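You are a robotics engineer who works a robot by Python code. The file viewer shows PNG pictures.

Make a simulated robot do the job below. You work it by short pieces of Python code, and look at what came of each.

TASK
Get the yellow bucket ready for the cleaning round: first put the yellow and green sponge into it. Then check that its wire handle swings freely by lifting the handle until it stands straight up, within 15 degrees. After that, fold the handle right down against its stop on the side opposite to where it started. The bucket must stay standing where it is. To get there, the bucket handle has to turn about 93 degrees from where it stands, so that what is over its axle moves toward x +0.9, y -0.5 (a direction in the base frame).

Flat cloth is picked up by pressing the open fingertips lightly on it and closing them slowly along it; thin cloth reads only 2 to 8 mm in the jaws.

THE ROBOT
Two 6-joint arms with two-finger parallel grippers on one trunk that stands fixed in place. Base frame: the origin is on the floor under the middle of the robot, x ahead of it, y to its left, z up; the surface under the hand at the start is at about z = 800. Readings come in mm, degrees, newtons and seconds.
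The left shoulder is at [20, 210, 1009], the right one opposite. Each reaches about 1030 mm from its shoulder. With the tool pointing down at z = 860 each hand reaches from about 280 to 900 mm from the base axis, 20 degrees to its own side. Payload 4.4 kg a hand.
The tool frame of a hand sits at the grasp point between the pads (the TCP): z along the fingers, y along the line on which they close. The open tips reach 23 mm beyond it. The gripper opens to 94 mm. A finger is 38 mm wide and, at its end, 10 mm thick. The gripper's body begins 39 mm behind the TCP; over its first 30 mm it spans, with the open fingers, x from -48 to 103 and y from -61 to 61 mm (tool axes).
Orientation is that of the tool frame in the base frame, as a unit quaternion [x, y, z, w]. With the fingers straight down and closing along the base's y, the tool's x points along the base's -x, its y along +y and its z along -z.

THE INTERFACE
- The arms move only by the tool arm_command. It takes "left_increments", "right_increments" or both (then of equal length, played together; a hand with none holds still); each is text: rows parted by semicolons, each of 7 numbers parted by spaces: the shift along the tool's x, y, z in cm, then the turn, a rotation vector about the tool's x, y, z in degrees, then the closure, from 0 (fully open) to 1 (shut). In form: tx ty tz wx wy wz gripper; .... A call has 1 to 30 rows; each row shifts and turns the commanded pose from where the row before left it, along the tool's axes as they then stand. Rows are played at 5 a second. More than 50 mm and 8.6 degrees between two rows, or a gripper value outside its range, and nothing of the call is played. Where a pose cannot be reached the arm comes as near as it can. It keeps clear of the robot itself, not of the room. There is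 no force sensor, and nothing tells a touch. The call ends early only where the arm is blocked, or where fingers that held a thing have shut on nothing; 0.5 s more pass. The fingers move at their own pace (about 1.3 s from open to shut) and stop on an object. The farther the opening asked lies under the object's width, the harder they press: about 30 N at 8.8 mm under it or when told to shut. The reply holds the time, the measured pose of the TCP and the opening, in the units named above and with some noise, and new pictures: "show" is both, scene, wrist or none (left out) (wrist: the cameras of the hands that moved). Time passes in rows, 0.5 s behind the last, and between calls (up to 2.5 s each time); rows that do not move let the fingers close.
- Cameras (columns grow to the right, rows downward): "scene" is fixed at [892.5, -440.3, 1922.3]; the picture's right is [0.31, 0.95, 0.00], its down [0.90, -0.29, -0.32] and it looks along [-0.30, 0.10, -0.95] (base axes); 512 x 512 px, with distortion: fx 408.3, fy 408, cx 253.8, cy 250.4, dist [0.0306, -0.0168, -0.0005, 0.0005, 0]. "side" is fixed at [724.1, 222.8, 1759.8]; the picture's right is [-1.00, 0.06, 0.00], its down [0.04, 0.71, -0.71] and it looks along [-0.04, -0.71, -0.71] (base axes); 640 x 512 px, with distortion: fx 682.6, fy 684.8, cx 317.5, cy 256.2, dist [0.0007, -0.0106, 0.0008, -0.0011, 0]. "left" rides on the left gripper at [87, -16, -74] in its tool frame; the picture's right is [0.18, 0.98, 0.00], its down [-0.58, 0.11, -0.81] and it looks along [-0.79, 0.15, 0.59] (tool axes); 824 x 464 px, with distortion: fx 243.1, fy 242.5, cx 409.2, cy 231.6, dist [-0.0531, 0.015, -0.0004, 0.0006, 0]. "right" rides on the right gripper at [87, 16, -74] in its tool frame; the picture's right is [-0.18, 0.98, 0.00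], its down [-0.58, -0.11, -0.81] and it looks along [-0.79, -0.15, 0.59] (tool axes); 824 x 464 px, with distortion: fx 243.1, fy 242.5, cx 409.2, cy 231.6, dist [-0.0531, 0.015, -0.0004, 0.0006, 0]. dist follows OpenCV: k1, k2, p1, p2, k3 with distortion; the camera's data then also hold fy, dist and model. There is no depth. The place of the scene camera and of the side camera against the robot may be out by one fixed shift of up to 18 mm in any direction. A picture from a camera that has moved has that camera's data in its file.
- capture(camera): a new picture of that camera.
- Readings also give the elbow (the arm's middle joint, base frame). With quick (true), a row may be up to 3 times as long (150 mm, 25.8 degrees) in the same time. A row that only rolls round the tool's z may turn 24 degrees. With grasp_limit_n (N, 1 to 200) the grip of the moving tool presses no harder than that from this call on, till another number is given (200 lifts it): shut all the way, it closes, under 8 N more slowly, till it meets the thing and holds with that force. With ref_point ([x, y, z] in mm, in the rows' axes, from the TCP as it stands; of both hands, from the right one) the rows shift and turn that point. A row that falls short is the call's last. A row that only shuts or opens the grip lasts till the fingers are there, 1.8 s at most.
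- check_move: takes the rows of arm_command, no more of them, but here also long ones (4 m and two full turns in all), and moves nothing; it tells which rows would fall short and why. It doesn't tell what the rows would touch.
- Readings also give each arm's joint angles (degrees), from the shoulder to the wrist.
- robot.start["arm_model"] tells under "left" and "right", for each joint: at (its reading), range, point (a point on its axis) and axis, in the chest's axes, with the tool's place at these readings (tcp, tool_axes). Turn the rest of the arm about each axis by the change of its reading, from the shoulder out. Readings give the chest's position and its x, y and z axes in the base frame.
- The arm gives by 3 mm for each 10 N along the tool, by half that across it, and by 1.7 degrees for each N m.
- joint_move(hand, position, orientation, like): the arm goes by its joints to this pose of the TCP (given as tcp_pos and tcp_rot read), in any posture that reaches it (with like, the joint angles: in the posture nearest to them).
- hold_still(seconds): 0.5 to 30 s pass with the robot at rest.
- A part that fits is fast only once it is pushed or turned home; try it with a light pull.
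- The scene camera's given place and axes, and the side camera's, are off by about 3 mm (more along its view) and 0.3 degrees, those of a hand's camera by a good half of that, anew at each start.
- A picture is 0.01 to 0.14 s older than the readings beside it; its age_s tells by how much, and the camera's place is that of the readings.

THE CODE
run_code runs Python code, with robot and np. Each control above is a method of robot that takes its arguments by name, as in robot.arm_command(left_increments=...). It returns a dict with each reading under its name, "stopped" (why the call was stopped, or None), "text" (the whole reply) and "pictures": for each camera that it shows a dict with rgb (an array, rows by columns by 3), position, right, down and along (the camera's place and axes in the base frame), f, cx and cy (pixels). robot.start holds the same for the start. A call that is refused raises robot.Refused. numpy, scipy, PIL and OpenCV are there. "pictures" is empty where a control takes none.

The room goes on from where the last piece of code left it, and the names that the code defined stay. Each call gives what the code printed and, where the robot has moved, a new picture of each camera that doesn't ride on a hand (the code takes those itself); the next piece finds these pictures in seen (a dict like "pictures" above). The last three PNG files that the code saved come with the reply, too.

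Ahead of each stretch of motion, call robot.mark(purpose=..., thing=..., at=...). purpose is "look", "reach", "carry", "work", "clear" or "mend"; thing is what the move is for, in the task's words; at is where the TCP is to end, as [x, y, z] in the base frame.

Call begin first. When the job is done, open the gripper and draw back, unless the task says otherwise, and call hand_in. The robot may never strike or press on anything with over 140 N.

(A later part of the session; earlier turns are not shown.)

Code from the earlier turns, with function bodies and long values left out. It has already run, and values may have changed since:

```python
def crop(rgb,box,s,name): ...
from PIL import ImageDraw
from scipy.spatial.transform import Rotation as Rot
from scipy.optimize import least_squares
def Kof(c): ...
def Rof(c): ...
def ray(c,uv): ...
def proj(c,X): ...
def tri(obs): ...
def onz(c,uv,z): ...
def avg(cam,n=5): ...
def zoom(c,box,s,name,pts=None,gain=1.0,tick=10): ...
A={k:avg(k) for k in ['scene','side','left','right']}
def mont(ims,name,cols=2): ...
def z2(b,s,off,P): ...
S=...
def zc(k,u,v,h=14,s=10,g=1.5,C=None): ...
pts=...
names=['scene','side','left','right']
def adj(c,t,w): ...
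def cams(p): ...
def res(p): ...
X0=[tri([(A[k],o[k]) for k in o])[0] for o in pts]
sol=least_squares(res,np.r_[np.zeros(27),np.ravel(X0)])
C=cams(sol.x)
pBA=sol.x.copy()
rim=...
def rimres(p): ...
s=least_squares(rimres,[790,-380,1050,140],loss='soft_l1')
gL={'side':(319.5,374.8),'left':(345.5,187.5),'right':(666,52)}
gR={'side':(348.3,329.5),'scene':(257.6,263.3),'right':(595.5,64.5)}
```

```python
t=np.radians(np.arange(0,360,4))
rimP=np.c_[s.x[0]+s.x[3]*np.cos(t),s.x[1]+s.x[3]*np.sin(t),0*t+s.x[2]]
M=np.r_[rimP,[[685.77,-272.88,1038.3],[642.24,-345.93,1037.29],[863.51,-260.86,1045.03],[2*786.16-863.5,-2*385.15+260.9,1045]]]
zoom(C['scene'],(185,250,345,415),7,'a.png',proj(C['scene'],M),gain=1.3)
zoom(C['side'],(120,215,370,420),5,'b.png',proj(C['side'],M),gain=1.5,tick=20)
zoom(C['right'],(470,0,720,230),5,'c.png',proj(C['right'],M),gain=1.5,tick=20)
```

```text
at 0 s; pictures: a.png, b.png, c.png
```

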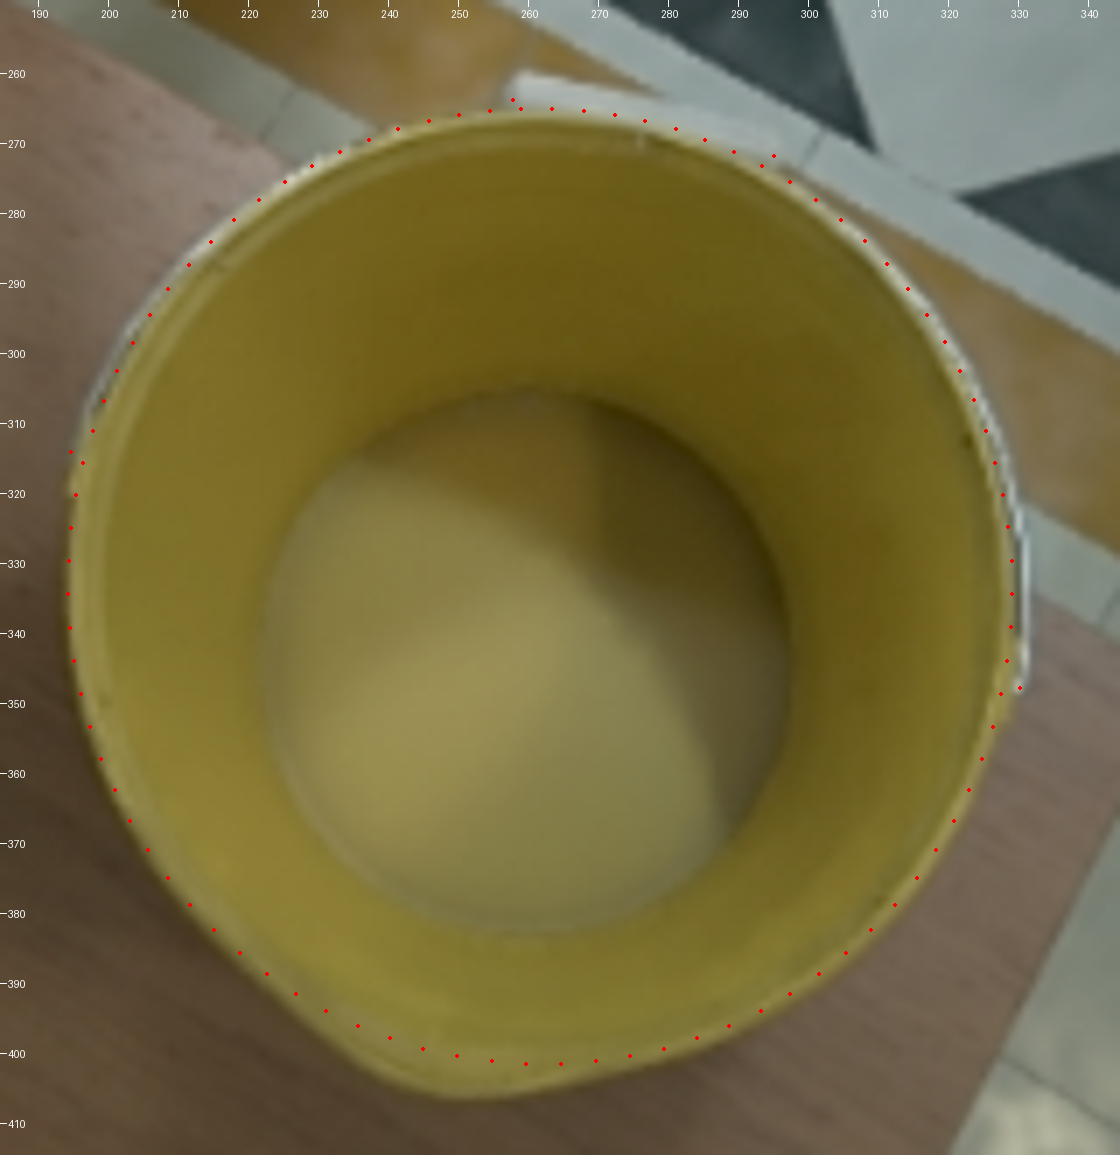

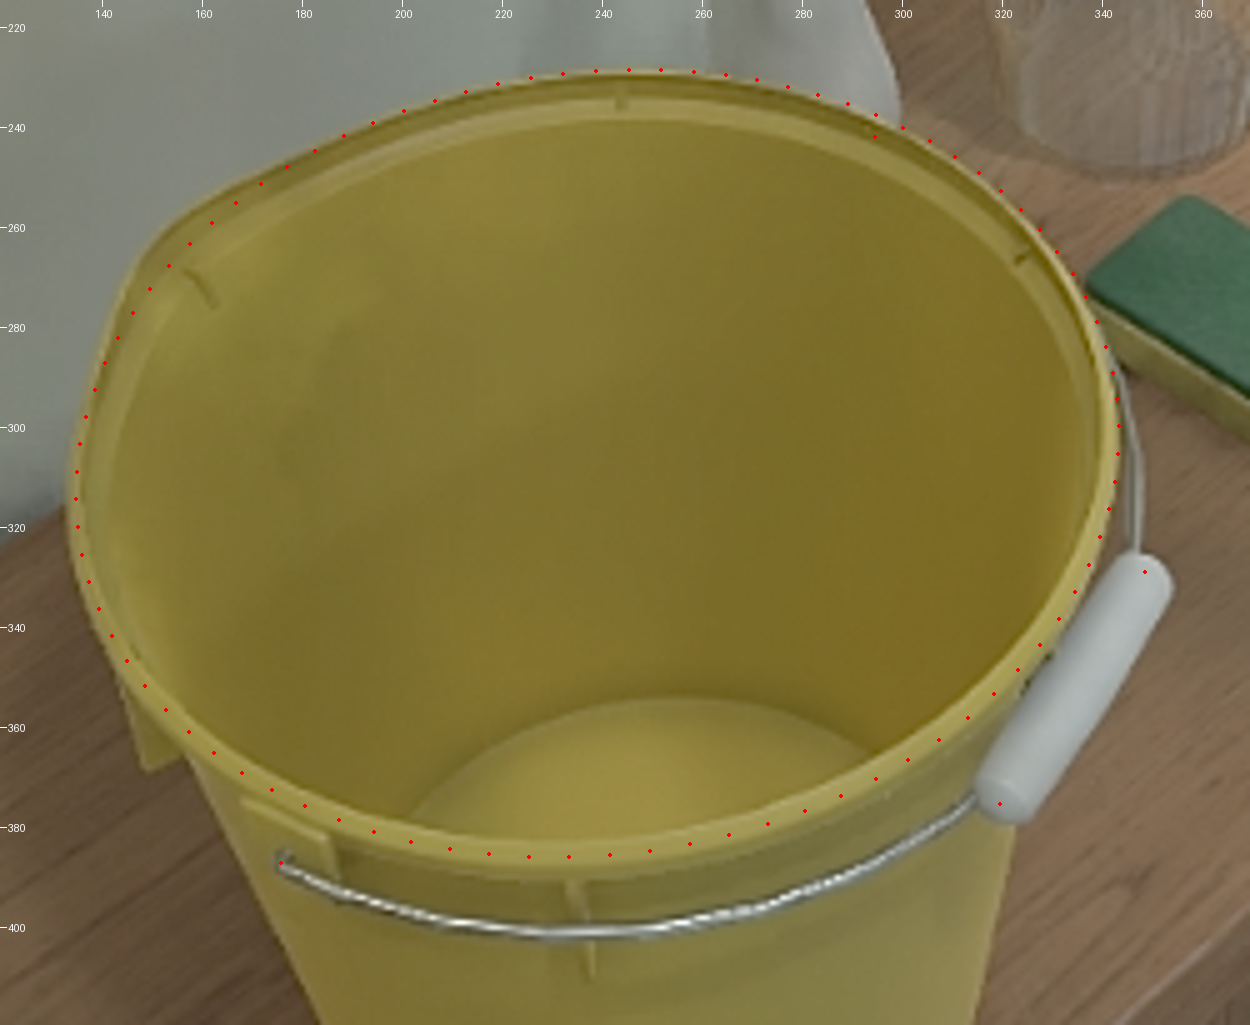

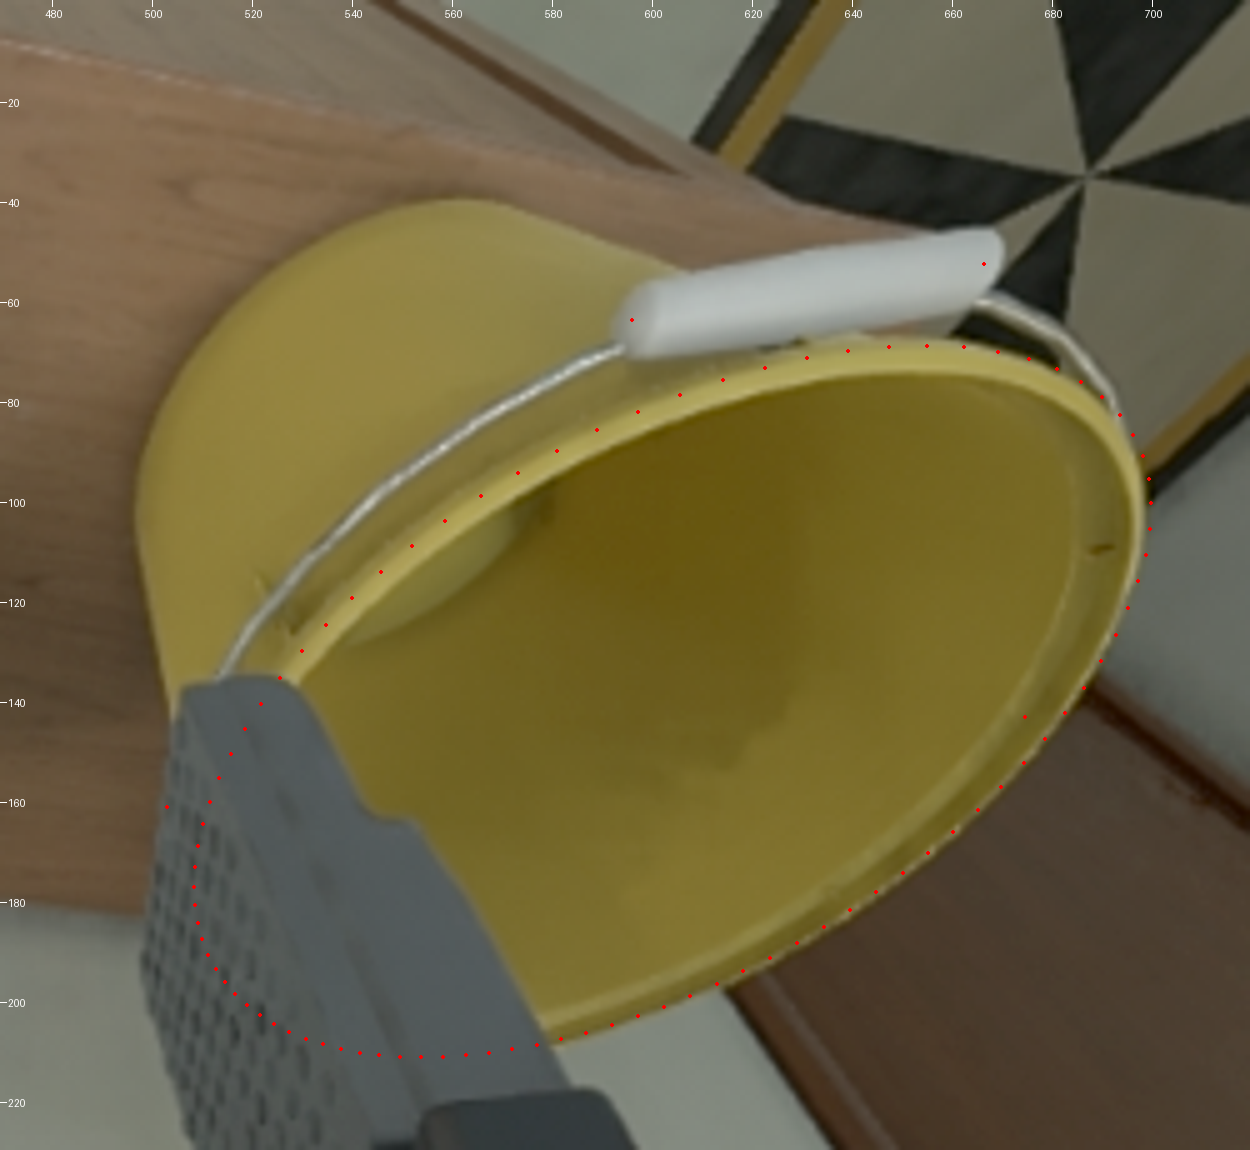

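```python
jug={'scene':z2((0,130),3,(0,0),[(122,550),(150,488),(205,474),(250,497),(180,607),(140,593)]),
'right':[np.array(p)/2-.25 for p in [(674,366),(720,339),(722,404),(690,394),(690,345)]],
'side':[(321,150),(348,132),(348,165),(376,148)]}
def cres(p,O):
    return [np.hypot(*(onz(C[k],uv,p[2])[:2]-p[:2]))-p[3] for k in O for uv in O[k]]
sj=least_squares(cres,[615,-785,1000,55],args=(jug,));print('jug',sj.x,sj.fun)
print('spray nozzle',tri([(C['scene'],(126,337)),(C['side'],(288,174)),(C['right'],(439,203))]))
print('spray back',tri([(C['scene'],(94,364)),(C['side'],(270,148)),(C['right'],(421,222))]))
AM=robot.start['arm_model']['right']; CH=np.array(robot.start['chest position'])
q0=np.array(AM['at']);PT=np.array(AM['point']);AX=np.array(AM['axis']);RG=np.array(AM['range'])
TA=np.array(AM['tool_axes']).T
def fk(q,full=False):
    R=np.eye(3);t=np.zeros(3);P=[];Z=[]
    for i in range(7):
        P.append(R@PT[i]+t+CH);Z.append(R@AX[i])
        Ri=Rot.from_rotvec(AX[i]*np.radians(q[i]-q0[i])).as_matrix()
        t=t+R@(PT[i]-Ri@PT[i]);R=R@Ri
    p=R@np.array(AM['tcp'])+t+CH
    return (p,R@TA,np.array(P),np.array(Z)) if full else (p,R@TA)
idx=[0,1,3,4,5,6]
def ik(p,R,qi):
    def f(x):
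        q=np.zeros(7);q[idx]=x;pp,RR=fk(q)
        return np.r_[pp-p,200*Rot.from_matrix(R.T@RR).as_rotvec()]
    s=least_squares(f,np.clip(np.array(qi)[idx],RG[idx,0]+.01,RG[idx,1]-.01),bounds=(RG[idx,0],RG[idx,1]))
    q=np.zeros(7);q[idx]=s.x;return q,np.linalg.norm(s.fun)
Z=np.array([0,0,1.])
def hd(az): return np.array([np.cos(np.radians(az)),np.sin(np.radians(az)),0])
def Rdown(az,tilt=0):
    f=hd(az);z=-Z*np.cos(np.radians(tilt))+f*np.sin(np.radians(tilt));y=np.cross(Z,f);return np.c_[np.cross(y,z),y,z]
def Rh(th,sg,az=-31.5):
    u=hd(az);a=np.cross(Z,u);z=u*np.cos(np.radians(th))-Z*np.sin(np.radians(th));x=sg*a;return np.c_[x,np.cross(z,x),z]
for tl in (0,15): print('sponge',ik(np.array([577,-641,828]),Rdown(-45,tl),q0))
for z in (1130,950,900,870):
  for p in ([787,-386,z],[790,-410,z]):
    q,e=ik(np.array(p),Rdown(-45),q0);_,_,P,Zs=fk(q,True);print(p,q,round(e,2),P[4],P[5],Zs[4])
BC=np.array([787,-385.5,1045.]);u=hd(-31.5)
for sg in (1,-1):
  q=q0
  for el,th in [(-3,20),(-3,35),(20,35),(60,45),(90,50),(130,50),(165,50),(165,45),(170,55),(183,45)]:
    G=BC+144.5*(-u*np.cos(np.radians(el))+Z*np.sin(np.radians(el)))
    q,e=ik(G,Rh(th,sg),q);print(sg,el,th,G,q,round(e,2))
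zoom(C['scene'],(20,0,290,180),4,'a.png',proj(C['scene'],np.r_[fk(q0,True)[2],[fk(q0)[0]]]),gain=1.3,tick=20)
```

```text
jug [ 601.49 -784.61 1012.03   49.77] [ 0.08  3.01 -0.69  0.01 -0.32  0.32 -0.69 -0.21 -1.77  0.05 -2.07  0.9   0.26  0.86  0.25]
spray nozzle (array([ 713.8 , -654.63, 1059.11]), [array([0. , 0.1]), array([0.2, 0. ]), array([0. , 0.1])])
spray back (array([ 744.02, -727.15, 1056.79]), [array([ 0.1, -0.8]), array([-0.7,  1.2]), array([-0.5,  0.9])])
sponge (array([ 30.77,  43.03,   0.  ,  84.39, -24.73,  44.76,  30.74]), np.float64(2.289807061060307e-13))
sponge (array([ 31.98,  38.8 ,   0.  ,  99.27, -52.78,  24.47,  56.67]), np.float64(9.008171957312602e-13))
[787, -386, 1130] [ -0.24  54.58   0.    29.45 -20.15  95.69  43.17] 0.0 [ 538.73 -307.45 1282.01] [ 787.02 -386.01 1307.  ] [ 0.99 -0.03  0.1 ]
[790, -410, 1130] [  1.43  60.67   0.    14.99 -20.63 102.77  38.64] 1.07 [ 552.53 -312.32 1250.12] [ 788.69 -409.63 1306.71] [ 0.97 -0.11  0.22]
[787, -386, 950] [  4.39  54.31   0.    56.24 -21.44  69.24  48.25] 0.0 [ 547.82 -328.88 1216.25] [ 787.02 -386.01 1127.  ] [ 0.93  0.05 -0.35]
[790, -410, 950] [  6.01  55.39   0.    52.67 -21.14  71.01  45.77] 0.0 [ 550.88 -342.61 1208.94] [ 790.02 -410.01 1127.  ] [ 0.95  0.01 -0.33]
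[787, -386, 900] [  5.68  56.68   0.    58.69 -22.24  64.33  49.01] 0.0 [ 555.59 -331.43 1186.11] [ 787.02 -386.01 1077.  ] [ 0.9   0.06 -0.43]
[790, -410, 900] [  7.28  57.65   0.    55.27 -21.85  66.05  46.5 ] 0.0 [ 558.02 -345.43 1179.23] [ 790.02 -410.01 1077.  ] [ 0.91  0.02 -0.41]
[787, -386, 870] [  6.45  58.39   0.    59.57 -22.77  61.68  49.4 ] 0.0 [ 560.49 -332.62 1166.49] [ 787.02 -386.01 1047.  ] [ 0.88  0.07 -0.47]
[790, -410, 870] [  8.04  59.32   0.    56.19 -22.31  63.4   46.86] 0.0 [ 562.59 -346.74 1159.77] [ 790.02 -410.01 1047.  ] [ 0.89  0.03 -0.45]
1 -3 20 [ 663.96 -310.1  1037.44] [ -6.63  30.56   0.   108.92  55.72 -53.84  39.89] 0.0
1 -3 35 [ 663.96 -310.1  1037.44] [ -3.91  28.14   0.   102.29  78.87 -41.09  17.19] 0.0
1 20 35 [ 671.22 -314.55 1094.42] [ -4.22  24.45   0.    97.74  88.61 -40.44   4.59] 0.0
1 60 45 [ 725.4  -347.75 1170.14] [  0.76  26.14   0.    77.8  122.79 -43.76 -34.91] 0.0
1 90 50 [ 787.  -385.5 1189.5] [  4.47  34.41   0.    58.39 137.14 -51.66 -53.  ] 0.0
1 130 50 [ 866.2  -434.03 1155.69] [  8.79  49.41   0.    32.93 144.48 -57.05 -65.25] 0.0
1 165 50 [ 906.01 -458.43 1082.4 ] [ 11.95  61.63   0.    17.1  147.91 -58.32 -70.68] 0.0
1 165 45 [ 906.01 -458.43 1082.4 ] [ 11.68  57.05   0.    28.   142.67 -48.64 -64.52] 0.0
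1 170 55 [ 908.33 -459.85 1070.09] [ 12.6   67.13   0.     6.03 151.54 -66.38 -75.25] 6.68
1 183 45 [ 910.04 -460.9  1037.44] [ 12.78  58.48   0.    31.09 140.89 -44.41 -61.85] 0.0
-1 -3 20 [ 663.96 -310.1  1037.44] [   4.41   29.31    0.    125.21 -143.47   59.95   57.78] 0.0
-1 -3 35 [ 663.96 -310.1  1037.44] [   2.21   26.55    0.    122.78 -126.33   45.17   44.94] 0.0
-1 20 35 [ 671.22 -314.55 1094.42] [  -0.57   22.74    0.    119.49 -116.9    42.77   35.04] 0.0
-1 60 45 [ 725.4  -347.75 1170.14] [ -4.33  24.32   0.    99.48 -77.79  40.39  -4.69] 0.0
-1 90 50 [ 787.  -385.5 1189.5] [ -3.21  32.58   0.    77.75 -57.46  46.15 -28.66] 0.0
-1 130 50 [ 866.2  -434.03 1155.69] [  0.83  46.79   0.    52.6  -48.44  49.64 -43.61] 0.0
-1 165 50 [ 906.01 -458.43 1082.4 ] [  4.09  57.15   0.    40.32 -45.79  48.58 -48.38] 0.0
-1 165 45 [ 906.01 -458.43 1082.4 ] [  4.7   53.76   0.    50.26 -55.91  40.52 -37.94] 0.0
-1 170 55 [ 908.33 -459.85 1070.09] [  4.09  66.46   0.    18.93 -36.65  61.8  -60.12] 0.0
-1 183 45 [ 910.04 -460.9  1037.44] [  6.31  55.36   0.    53.61 -60.62  36.61 -32.52] 0.0
at 0 s; pictures: a.png
```

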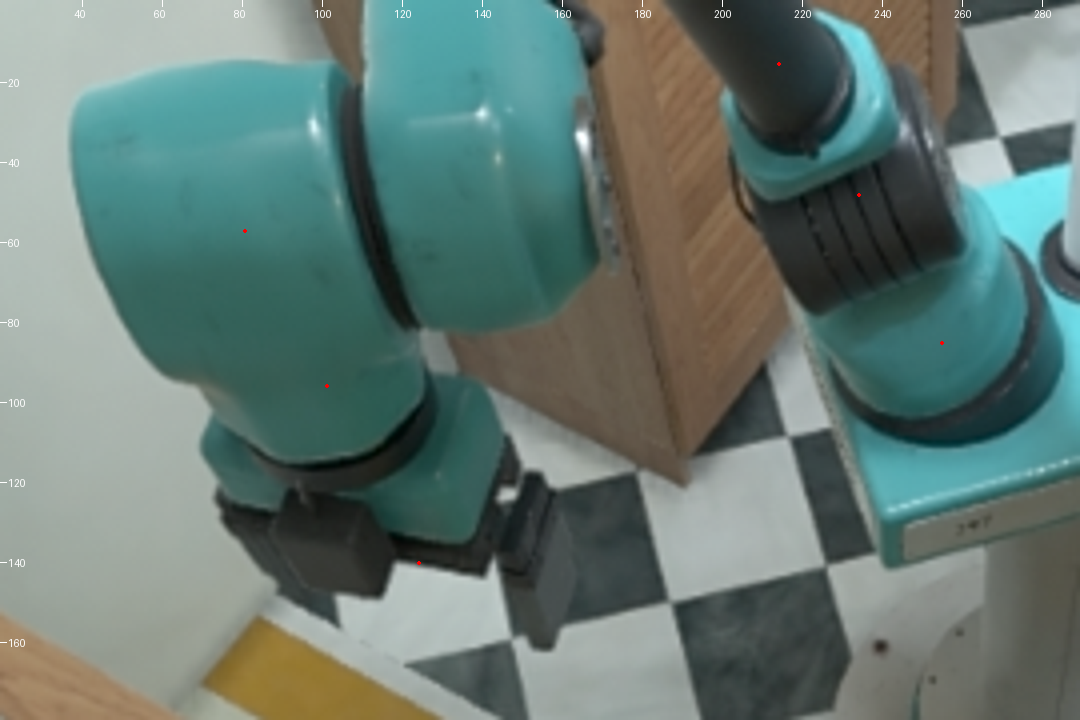

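```python
from scipy.spatial.transform import Slerp
from scipy.interpolate import BSpline
cmd={'p':np.array(robot.start['right_tcp_pos'],float),'R':Rot.from_quat(robot.start['right_tcp_rot']).as_matrix(),'q':q0.copy()}
def torows(path,grip):
    p,R=cmd['p'],cmd['R'];rows=[];g=np.broadcast_to(grip,(len(path),))
    for (p2,R2),gg in zip(path,g):
        rows.append(' '.join('%.4f'%v for v in np.r_[R.T@(p2-p)/10,np.degrees(Rot.from_matrix(R.T@R2).as_rotvec()),gg]));p,R=p2,R2
    return '; '.join(rows)
def timeit(fn,v=36,w=6.5,ramp=3,n=None):
    ss=np.linspace(0,1,401);PP=[fn(x) for x in ss]
    c=[0]+[max(np.linalg.norm(b[0]-a[0])/v,np.degrees(Rot.from_matrix(a[1].T@b[1]).magnitude())/w,1e-9) for a,b in zip(PP,PP[1:])]
    c=np.cumsum(c);N=n or int(np.ceil(c[-1]+ramp-1))
    sp=np.array([min(1,(i+1)/ramp,(N-i)/ramp) for i in range(N)]);f=np.cumsum(sp)/sp.sum()
    return [fn(np.interp(x*c[-1],c,ss)) for x in f]
def curve(ctrl,R1,r0=0,r1=1,R0=None,p0=None):
    ctrl=np.array([cmd['p'] if p0 is None else p0]+list(ctrl),float);n=len(ctrl);k=min(2,n-1)
    kn=np.r_[[0]*k,np.linspace(0,1,n-k+1),[1]*k];B=BSpline(kn,ctrl,k)
    sl=Slerp([0,1],Rot.from_matrix([cmd['R'] if R0 is None else R0,R1]))
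    def fn(s):
        x=np.clip((s-r0)/(r1-r0),0,1);x=x*x*(3-2*x) if (r0>0 or r1<1) else x
        return B(s),sl(x).as_matrix()
    return fn
def go(path,grip,show='wrist',**kw):
    r=robot.arm_command(right_increments=torows(path,grip),show=show,**kw)
    cmd['p'],cmd['R']=path[-1];cmd['q']=np.array(r['right_joint angles'])
    print('stopped',r['stopped'],'pos',r['right_tcp_pos'],'err',np.array(r['right_tcp_pos'])-cmd['p'],'rot err',np.degrees(Rot.from_matrix(cmd['R'].T@Rot.from_quat(r['right_tcp_rot']).as_matrix()).as_rotvec()),'width',r['right_width'],'q',cmd['q'])
    return r
def cyl(a,b,r,n=7):
    d=(b-a)/np.linalg.norm(b-a);e=np.cross(d,[.3,.2,.9]);e/=np.linalg.norm(e);f=np.cross(d,e)
    return [a+(b-a)*s+r*(e*np.cos(t)+f*np.sin(t)) for s in np.linspace(0,1,n) for t in np.linspace(0,6.283,20)]
def body(q):
    p,R,P,Zs=fk(q,True);W=P[5];F=W+70.6*Zs[5]
    box=np.array([[x,y,z] for x in np.linspace(-48,48,5) for y in np.linspace(-61,61,7) for z in (-39,-70,-105)]+[[x,y,z] for x in (75,105) for y in (-15,16,45) for z in (-55,-80,-105)]+[[-75,y,z] for y in (-20,20) for z in (-70,-110)])
    return {'wrist':np.array(cyl(W-47*Zs[5],W+102*Zs[5],42)),'fore':np.array(cyl(F,P[4],44,22)),'hand':p+box@R.T}
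def dbucket(X):
    r=np.hypot(X[:,0]-BC[0],X[:,1]-BC[1]);zc_=np.clip(X[:,2],800,1062);rw=100+(zc_-800)/262*35
    return np.min(np.hypot(r-rw,X[:,2]-zc_))-4
def dcyl(X,c,r,top): return np.min(np.hypot(np.maximum(np.hypot(X[:,0]-c[0],X[:,1]-c[1])-r,0),np.maximum(X[:,2]-top,0)))
def clear(path,q=None):
    q=cmd['q'] if q is None else q
    for p,R in path:
        q,e=ik(p,R,q);b=body(q);X=np.vstack(list(b.values()))
        print(p.round(),q.round(),'e%.1f'%e,{k:int(dbucket(v)) for k,v in b.items()},'jug',int(dcyl(X,(603,-783),56,1015)),'spray',int(min(dcyl(X,(716,-660),18,1068),dcyl(X,(735,-700),55,980))))
    return q
SP=np.array([576.8,-641.3,832])-7*hd(-45.2);Rs=Rdown(-45.2,12)
pre=SP-75*Rs[:,2]
path=timeit(curve([SP-230*Rs[:,2],pre],Rs,0,.8))
clear(path)
print(robot.check_move(right_increments=torows(path,0))['text'])
```

```text
[ 458. -521. 1321.] [  8.   6.   0.  78. -20.  93.  20.] e0.0 {'wrist': 425, 'fore': 430, 'hand': 326} jug 385 spray 369
[ 464. -528. 1299.] [  9.   7.   0.  80. -20.  90.  20.] e0.0 {'wrist': 403, 'fore': 409, 'hand': 306} jug 362 spray 347
[ 474. -537. 1267.] [ 11.   8.   0.  83. -20.  85.  20.] e0.0 {'wrist': 371, 'fore': 378, 'hand': 276} jug 328 spray 315
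[ 483. -547. 1235.] [ 13.   9.   0.  85. -20.  80.  21.] e0.0 {'wrist': 338, 'fore': 348, 'hand': 247} jug 295 spray 283
[ 492. -556. 1203.] [ 15.  10.   0.  88. -21.  75.  22.] e0.0 {'wrist': 306, 'fore': 319, 'hand': 219} jug 262 spray 251
[ 501. -565. 1170.] [ 17.  12.   0.  90. -22.  69.  24.] e0.0 {'wrist': 274, 'fore': 291, 'hand': 194} jug 230 spray 221
[ 510. -574. 1138.] [ 18.  13.   0.  93. -24.  64.  26.] e0.0 {'wrist': 243, 'fore': 264, 'hand': 171} jug 198 spray 191
[ 518. -583. 1105.] [ 20.  15.   0.  95. -25.  58.  30.] e0.0 {'wrist': 213, 'fore': 238, 'hand': 152} jug 167 spray 163
[ 527. -591. 1072.] [ 21.  17.   0.  97. -28.  52.  33.] e0.0 {'wrist': 184, 'fore': 214, 'hand': 138} jug 137 spray 138
[ 535. -599. 1039.] [ 23.  20.   0.  98. -30.  47.  37.] e0.0 {'wrist': 158, 'fore': 190, 'hand': 130} jug 109 spray 118
[ 542. -606. 1006.] [ 24.  22.   0. 100. -33.  43.  40.] e0.0 {'wrist': 135, 'fore': 168, 'hand': 130} jug 83 spray 104
[ 549. -613.  973.] [ 26.  25.   0. 100. -35.  39.  43.] e0.0 {'wrist': 117, 'fore': 147, 'hand': 130} jug 65 spray 95
[ 555. -620.  939.] [ 27.  28.   0. 100. -37.  36.  44.] e0.0 {'wrist': 104, 'fore': 128, 'hand': 131} jug 54 spray 87
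[ 559. -624.  917.] [ 28.  30.   0. 100. -38.  34.  45.] e0.0 {'wrist': 99, 'fore': 119, 'hand': 134} jug 49 spray 77
[ 561. -625.  905.] [ 28.  31.   0.  99. -39.  33.  46.] e0.0 {'wrist': 99, 'fore': 116, 'hand': 136} jug 46 spray 73
every row is in reach
at 0 s; pictures: scene, side
```

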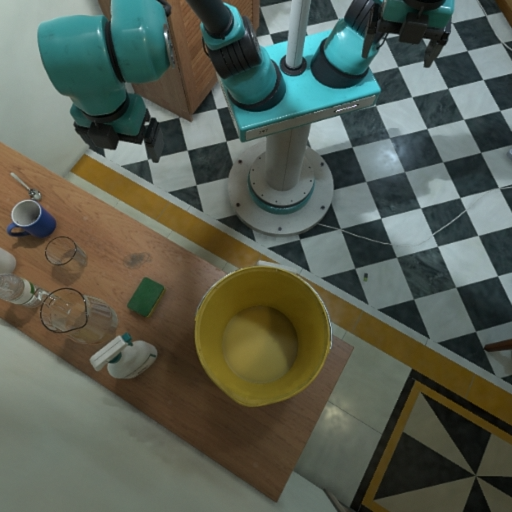

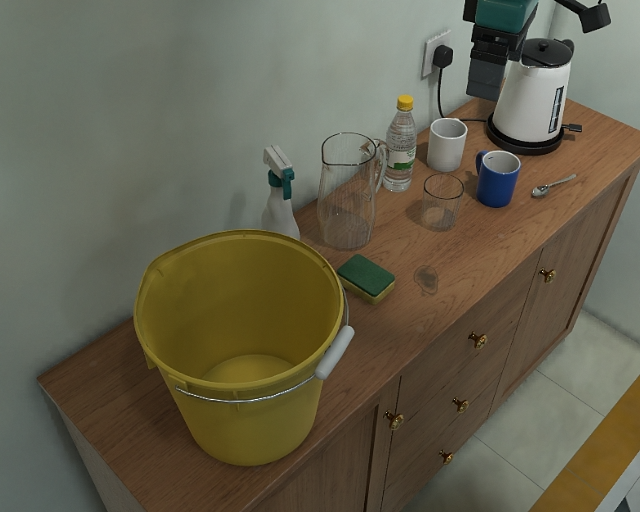

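```python
robot.mark(purpose='reach',thing='yellow and green sponge',at=SP.tolist())
r=go(path,0)
cw=r['pictures']['right']
spC=pBA[27:].reshape(-1,3)[:4]
zoom(cw,(0,0,824,464),2,'a.png',proj(cw,spC),gain=1.2,tick=50)
clear([(SP,Rs)])
```

```text
stopped None pos [559.4, -626.3, 906.7] err [-1.48 -1.03  1.34] rot err [-0.04 -0.05 -0.01] width 94.3 q [ 28.6  31.4   0.   99.2 -39.   33.3  45.2]
[ 572. -636.  832.] [ 31.  39.   0.  98. -45.  28.  50.] e0.0 {'wrist': 109, 'fore': 119, 'hand': 146} jug 33 spray 58
at 4 s; pictures: scene, side, a.png
```

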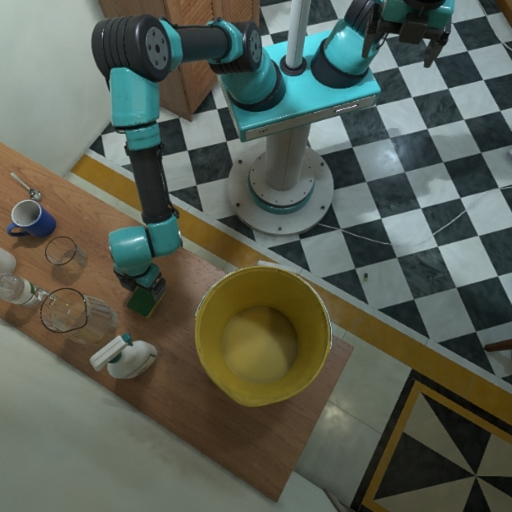

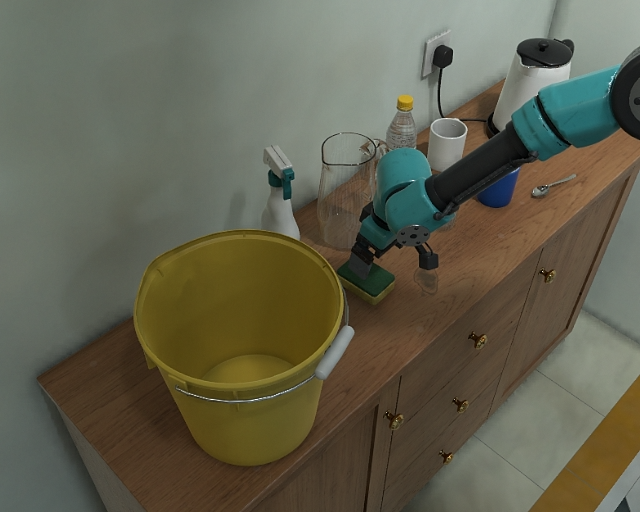

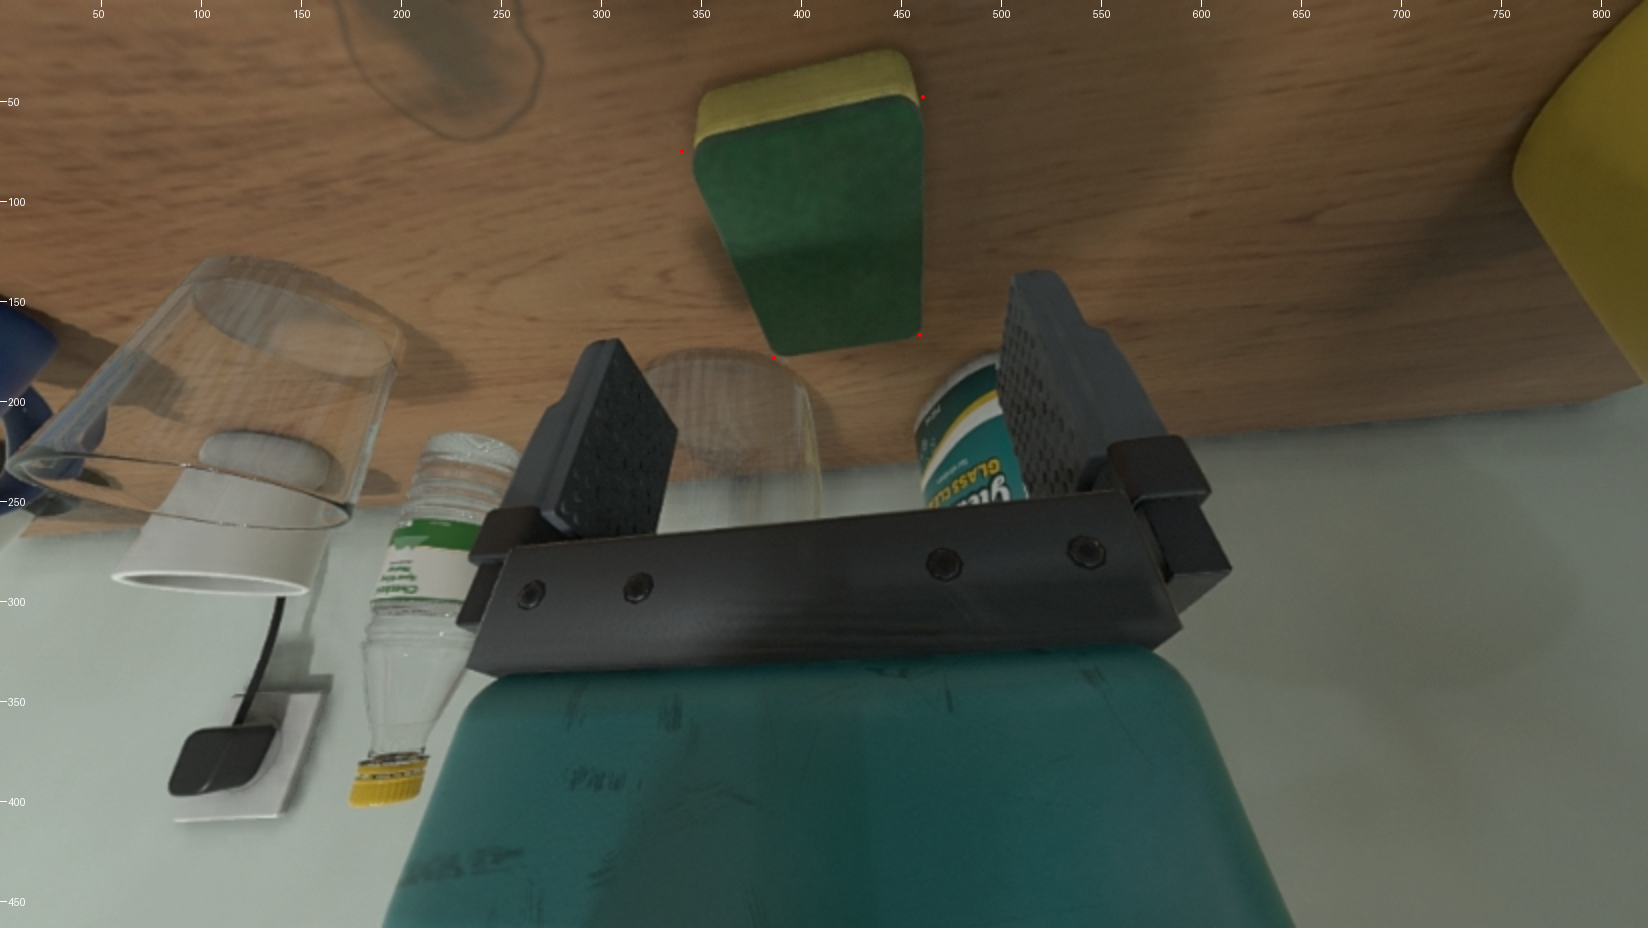

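```python
def meas(n=6):
    rs=[robot.capture(camera='right') for i in range(n)]
    p=np.array([x['right_tcp_pos'] for x in rs]);R=Rot.from_quat([x['right_tcp_rot'] for x in rs]).mean().as_matrix()
    return p.mean(0),p.std(0),R
m=meas();print(m[0]-cmd['p'],m[1])
path=timeit(curve([SP-np.array([0,0,1.])],Rs),v=28,ramp=2)
r=go(path+[path[-1]],[0]*len(path)+[1],grasp_limit_n=10)
cw=r['pictures']['right']
zoom(cw,(0,0,824,464),1,'a.png',gain=1.2,tick=50)
```

```text
Traceback (most recent call last):
  File "code11", line 6, in <module>
    m=meas();print(m[0]-cmd['p'],m[1])
  File "code11", line 4, in meas
    p=np.array([x['right_tcp_pos'] for x in rs]);R=Rot.from_quat([x['right_tcp_rot'] for x in rs]).mean().as_matrix()
                ~^^^^^^^^^^^^^^^^^
KeyError: 'right_tcp_pos'
at 4 s; pictures: none, as the robot has not moved
```

```python
path=timeit(curve([SP-np.array([0,0,1.])],Rs),v=28,ramp=2)
r=go(path+[path[-1]],[0]*len(path)+[1],grasp_limit_n=10)
cw=r['pictures']['right']
zoom(cw,(0,0,824,464),1,'a.png',gain=1.2,tick=50)
```

```text
stopped None pos [572.6, -637.5, 832.7] err [ 0.73 -1.17  1.7 ] rot err [ 0.06 -0.09 -0.02] width 53.4 q [ 31.3  38.6   0.   97.5 -44.7  27.9  49.5]
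at 8 s; pictures: scene, side, a.png
```

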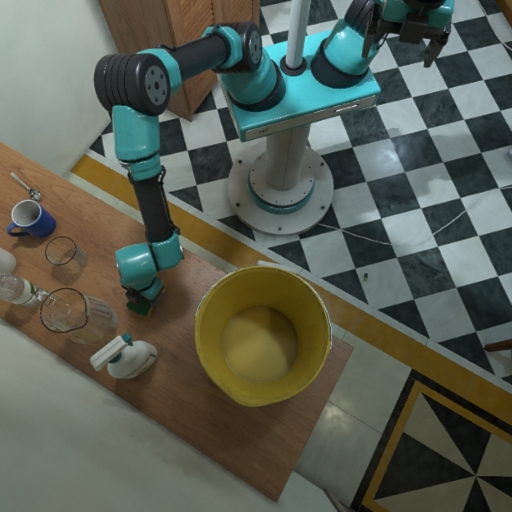

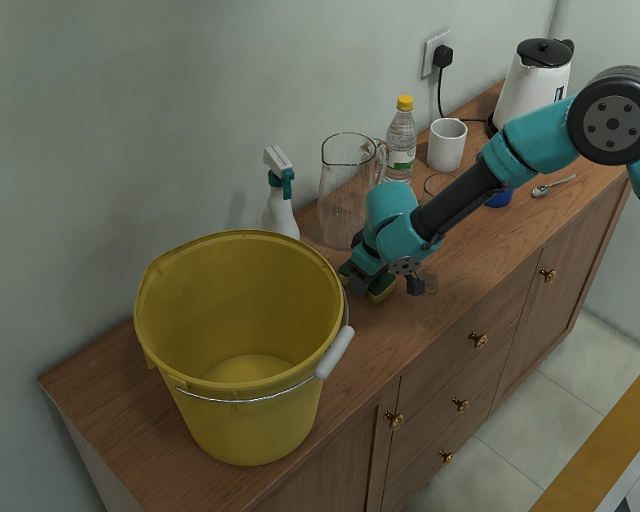

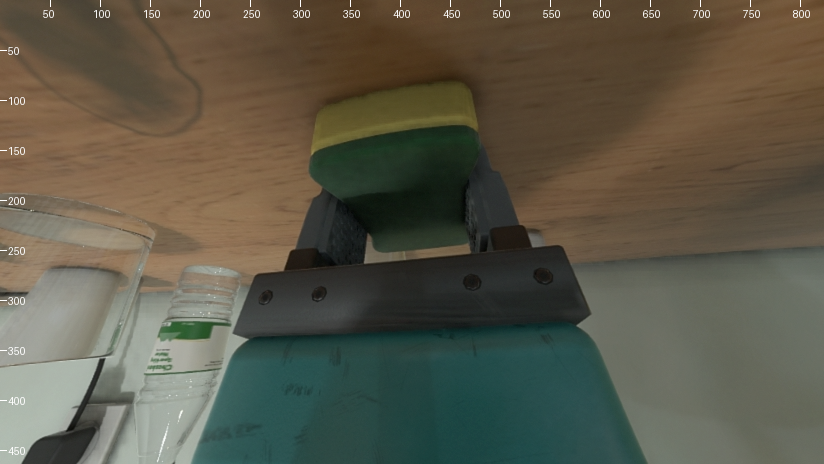

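```python
from scipy.optimize import minimize
def pose_in(x,z):
    return np.array([x[0],x[1],z]),Rdown(x[2],x[3])
def cl(x,z):
    p,R=pose_in(x,z);q,e=ik(p,R,np.array([7,57,0,55,-22,66,46.]));b=body(q)
    return min(dbucket(v) for v in b.values())-5*e
for z in (900,880,865,850):
    s_=minimize(lambda x:-cl(x,z),[795,-405,-45,0],method='Nelder-Mead',options=dict(maxfev=150,initial_simplex=np.array([795,-405,-45,0])+np.r_[np.zeros((1,4)),np.diag([10,10,10,4])]))
    print(z,s_.x,-s_.fun);clear([pose_in(s_.x,z)],np.array([7,57,0,55,-22,66,46.]))
b=body(cmd['q']);X=np.vstack(list(b.values()))
def cur(k): c=dict(C[k]);c['rgb']=robot.capture(camera=k)['pictures'][k]['rgb'];return c
c=cur('side');zoom(c,(320,110,560,320),5,'a.png',proj(c,X),gain=1.5,tick=20)
c=cur('scene');zoom(c,(90,150,210,330),6,'b.png',proj(c,X),gain=1.5,tick=20)
```

```text
900 [ 788.2  -396.89  -59.68   -6.35] 21.585757424998288
[ 788. -397.  900.] [  7.  60.   0.  50. -16.  72.  58.] e0.0 {'wrist': 39, 'fore': 21, 'hand': 21} jug 288 spray 169
880 [ 767.35 -366.38  -85.93  -20.83] 14.01204007206461
[ 767. -366.  880.] [ 9. 57.  0. 56.  1. 69. 77.] e0.0 {'wrist': 22, 'fore': 14, 'hand': 14} jug 279 spray 160
865 [ 803.22 -408.98  -40.52    0.04] -1.7970442826677928
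[ 803. -409.  865.] [  8.  62.   0.  51. -22.  66.  41.] e0.0 {'wrist': 30, 'fore': -1, 'hand': 7} jug 299 spray 168
850 [ 788.01 -406.87  -47.17   -1.77] -1.9398809176037524
[ 788. -407.  850.] [  9.  61.   0.  55. -21.  64.  48.] e0.0 {'wrist': 36, 'fore': -1, 'hand': 8} jug 288 spray 163
at 8 s; pictures: a.png, b.png
```

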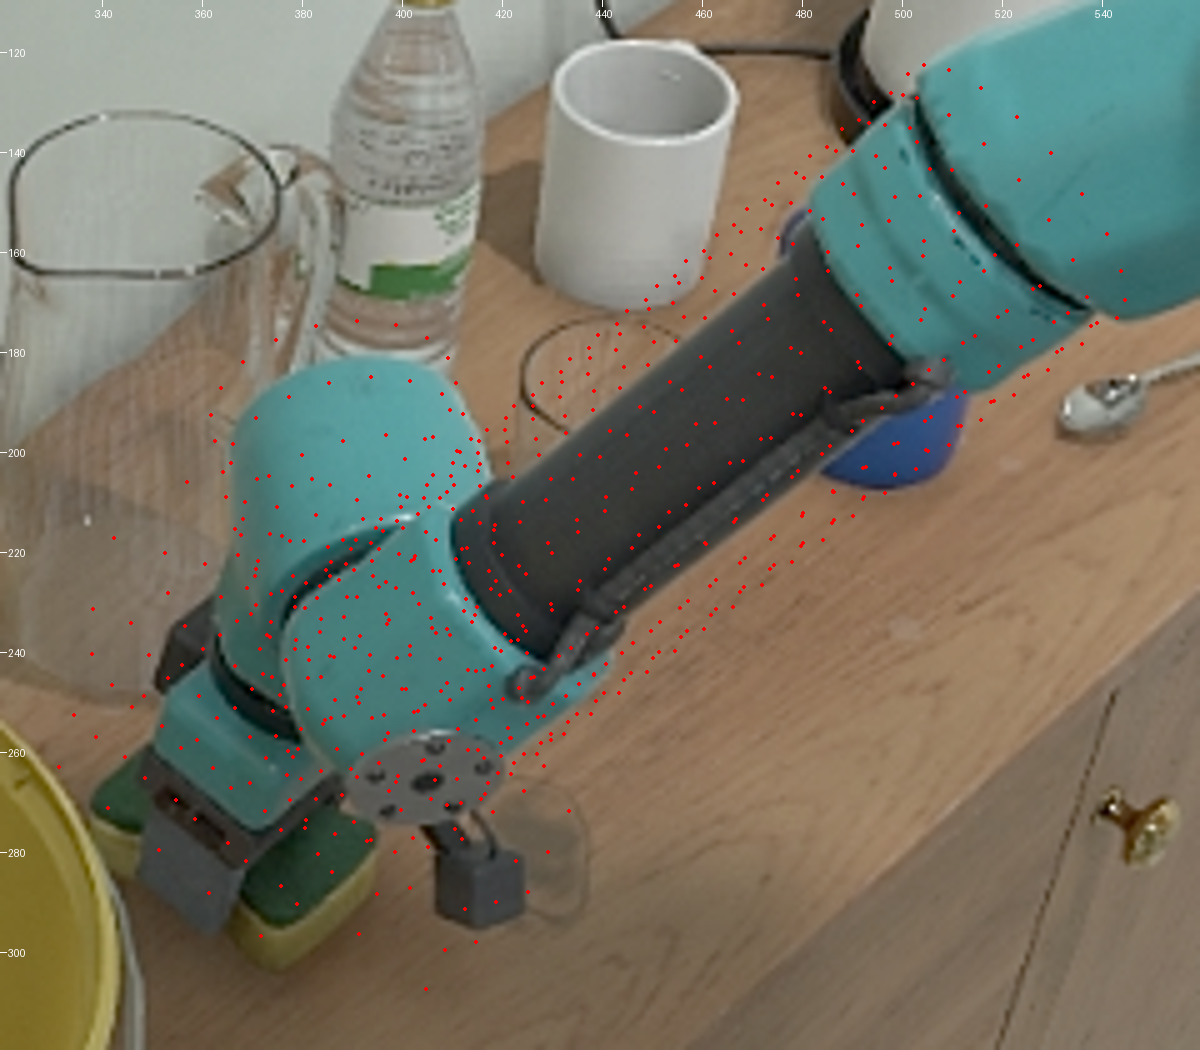

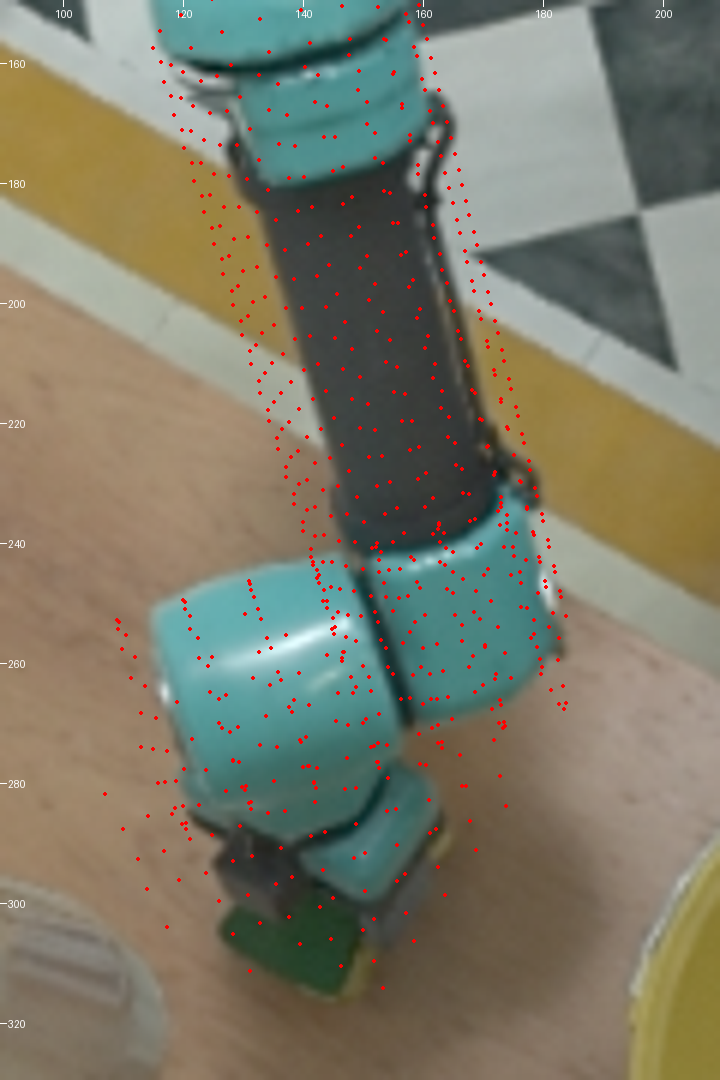

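```python
Rg=cmd['R'].copy();pg=np.array(r['right_tcp_pos'])
spT=np.array([(np.array([c_[0],c_[1],z])-pg)@Rg for c_ in spC for z in (800,830)])
hold=True
def body(q):
    p,R,P,Zs=fk(q,True);W=P[5];F=W+70.6*Zs[5];d=(P[4]-F)/np.linalg.norm(P[4]-F)
    box=np.array([[x,y,z] for x in np.linspace(-48,48,5) for y in np.linspace(-61,61,7) for z in (-39,-70,-105)]+[[x,y,z] for x in (75,105) for y in (-3,16,35) for z in (-58,-80,-102)]+[[-70,y,z] for y in (-20,20) for z in (-70,-110)])
    o={'wrist':np.array(cyl(W-45*Zs[5],W+102*Zs[5],41)+cyl(F,F+50*d,43,4)),'fore':np.array(cyl(F,P[4],31,30)+cyl(F+30*Zs[5],P[4]+30*Zs[5],11,30)+cyl(F+200*d,P[4],44,5)),'hand':p+box@R.T}
    if hold:o['sponge']=p+spT@R.T
    return o
IN=np.array([795,-399,878.]);Ri=Rdown(-45.2,-3)
MO=np.array([795,-399,1040.])
path=timeit(curve([[552,-612,960],[575,-590,1165],[790,-405,1185],MO],Rdown(-45.2,0),.6,1))
q=clear(path)
clear([(np.array([795,-399,z]),Rdown(-45.2,t_)) for z,t_ in [(1000,-.7),(950,-1.7),(900,-2.6),(878,-3)]],q)
print(len(path),robot.check_move(right_increments=torows(path,1))['text'])
```

```text
[ 570. -634.  843.] [ 31.  37.   0.  98. -44.  28.  49.] e0.0 {'wrist': 108, 'fore': 130, 'hand': 144, 'sponge': 187} jug 35 spray 61
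[ 567. -630.  866.] [ 30.  35.   0.  99. -42.  30.  48.] e0.0 {'wrist': 104, 'fore': 126, 'hand': 140, 'sponge': 184} jug 40 spray 65
[ 563. -624.  901.] [ 28.  32.   0.  99. -40.  33.  46.] e0.0 {'wrist': 98, 'fore': 123, 'hand': 134, 'sponge': 178} jug 47 spray 72
[ 561. -618.  936.] [ 27.  29.   0.  99. -37.  36.  44.] e0.0 {'wrist': 99, 'fore': 129, 'hand': 127, 'sponge': 172} jug 53 spray 77
[ 559. -613.  971.] [ 25.  26.   0.  98. -35.  40.  43.] e0.0 {'wrist': 109, 'fore': 140, 'hand': 122, 'sponge': 165} jug 58 spray 81
[ 560. -608. 1007.] [ 24.  24.   0.  97. -33.  44.  41.] e0.0 {'wrist': 124, 'fore': 156, 'hand': 119, 'sponge': 157} jug 63 spray 83
[ 562. -603. 1042.] [ 22.  22.   0.  94. -31.  48.  40.] e0.0 {'wrist': 144, 'fore': 177, 'hand': 115, 'sponge': 148} jug 67 spray 85
[ 566. -599. 1077.] [ 20.  21.   0.  91. -30.  52.  39.] e0.0 {'wrist': 167, 'fore': 199, 'hand': 119, 'sponge': 139} jug 76 spray 83
[ 576. -590. 1110.] [ 18.  21.   0.  88. -29.  57.  38.] e0.0 {'wrist': 189, 'fore': 217, 'hand': 124, 'sponge': 126} jug 100 spray 79
[ 594. -574. 1137.] [ 15.  21.   0.  83. -28.  61.  39.] e0.0 {'wrist': 204, 'fore': 228, 'hand': 127, 'sponge': 110} jug 129 spray 84
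[ 617. -554. 1155.] [ 12.  23.   0.  79. -28.  65.  41.] e0.0 {'wrist': 214, 'fore': 235, 'hand': 128, 'sponge': 93} jug 158 spray 95
[ 642. -532. 1167.] [ 10.  25.   0.  75. -28.  68.  42.] e0.0 {'wrist': 221, 'fore': 238, 'hand': 130, 'sponge': 79} jug 186 spray 98
[ 669. -509. 1173.] [  7.  29.   0.  70. -28.  71.  43.] e0.0 {'wrist': 226, 'fore': 240, 'hand': 135, 'sponge': 75} jug 214 spray 107
[ 696. -486. 1176.] [  5.  32.   0.  64. -27.  75.  44.] e0.0 {'wrist': 231, 'fore': 244, 'hand': 139, 'sponge': 77} jug 241 spray 122
[ 723. -463. 1172.] [  3.  37.   0.  56. -26.  79.  44.] e0.0 {'wrist': 233, 'fore': 246, 'hand': 137, 'sponge': 71} jug 267 spray 141
[ 748. -441. 1161.] [  2.  42.   0.  48. -24.  84.  44.] e0.0 {'wrist': 225, 'fore': 236, 'hand': 128, 'sponge': 60} jug 291 spray 160
[ 770. -422. 1139.] [  2.  48.   0.  41. -23.  88.  43.] e0.0 {'wrist': 209, 'fore': 214, 'hand': 112, 'sponge': 52} jug 309 spray 178
[ 784. -409. 1109.] [  2.  52.   0.  37. -21.  89.  43.] e0.0 {'wrist': 184, 'fore': 187, 'hand': 90, 'sponge': 52} jug 317 spray 184
[ 792. -402. 1075.] [  2.  54.   0.  38. -20.  87.  44.] e0.0 {'wrist': 152, 'fore': 161, 'hand': 63, 'sponge': 54} jug 313 spray 180
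[ 794. -400. 1052.] [  3.  54.   0.  41. -20.  84.  44.] e0.0 {'wrist': 130, 'fore': 143, 'hand': 48, 'sponge': 52} jug 309 spray 179
[ 795. -399. 1040.] [  3.  54.   0.  42. -20.  83.  45.] e0.0 {'wrist': 119, 'fore': 135, 'hand': 43, 'sponge': 51} jug 307 spray 179
[ 795 -399 1000] [  4.  55.   0.  46. -20.  78.  45.] e0.0 {'wrist': 84, 'fore': 105, 'hand': 36, 'sponge': 46} jug 301 spray 178
[ 795 -399  950] [  5.  57.   0.  49. -20.  74.  46.] e0.0 {'wrist': 50, 'fore': 67, 'hand': 29, 'sponge': 39} jug 300 spray 174
[ 795 -399  900] [  7.  60.   0.  51. -19.  70.  46.] e0.0 {'wrist': 33, 'fore': 31, 'hand': 22, 'sponge': 33} jug 299 spray 172
[ 795 -399  878] [  7.  61.   0.  51. -19.  69.  45.] e0.0 {'wrist': 30, 'fore': 15, 'hand': 19, 'sponge': 30} jug 299 spray 171
21 every row is in reach
at 8 s; pictures: scene, side
```

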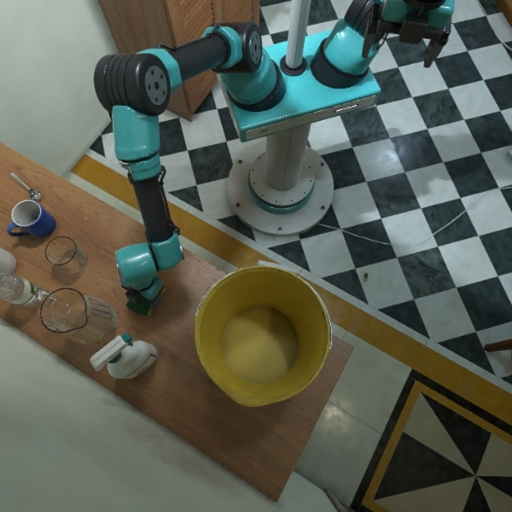

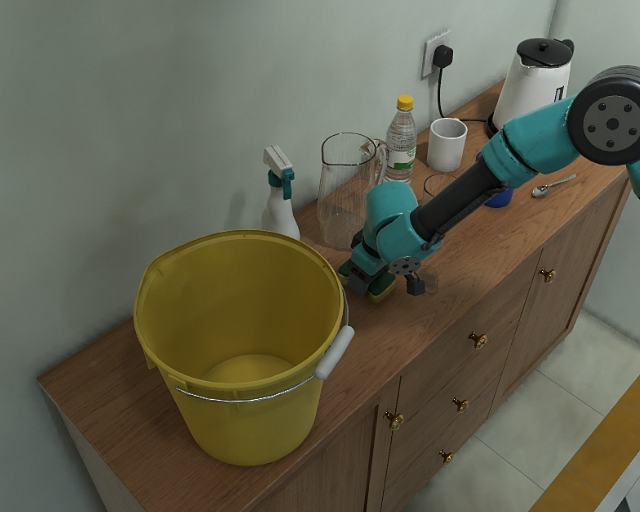

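```python
robot.mark(purpose='carry',thing='yellow and green sponge',at=IN.tolist())
r=go(path,1)
cM=avg('right',3)
zoom(cM,(0,0,824,464),2,'a.png',[p for p in proj(cM,rimP[((rimP-cM['position'])@cM['along'])>25])],gain=1.3,tick=50)
```

```text
stopped None pos [795.2, -398.1, 1041.6] err [0.2 0.9 1.6] rot err [ 0.14 -0.56  0.19] width 46.9 q [  2.9  54.2   0.   42.7 -20.7  82.3  45.1]
at 13 s; pictures: scene, side, a.png
```

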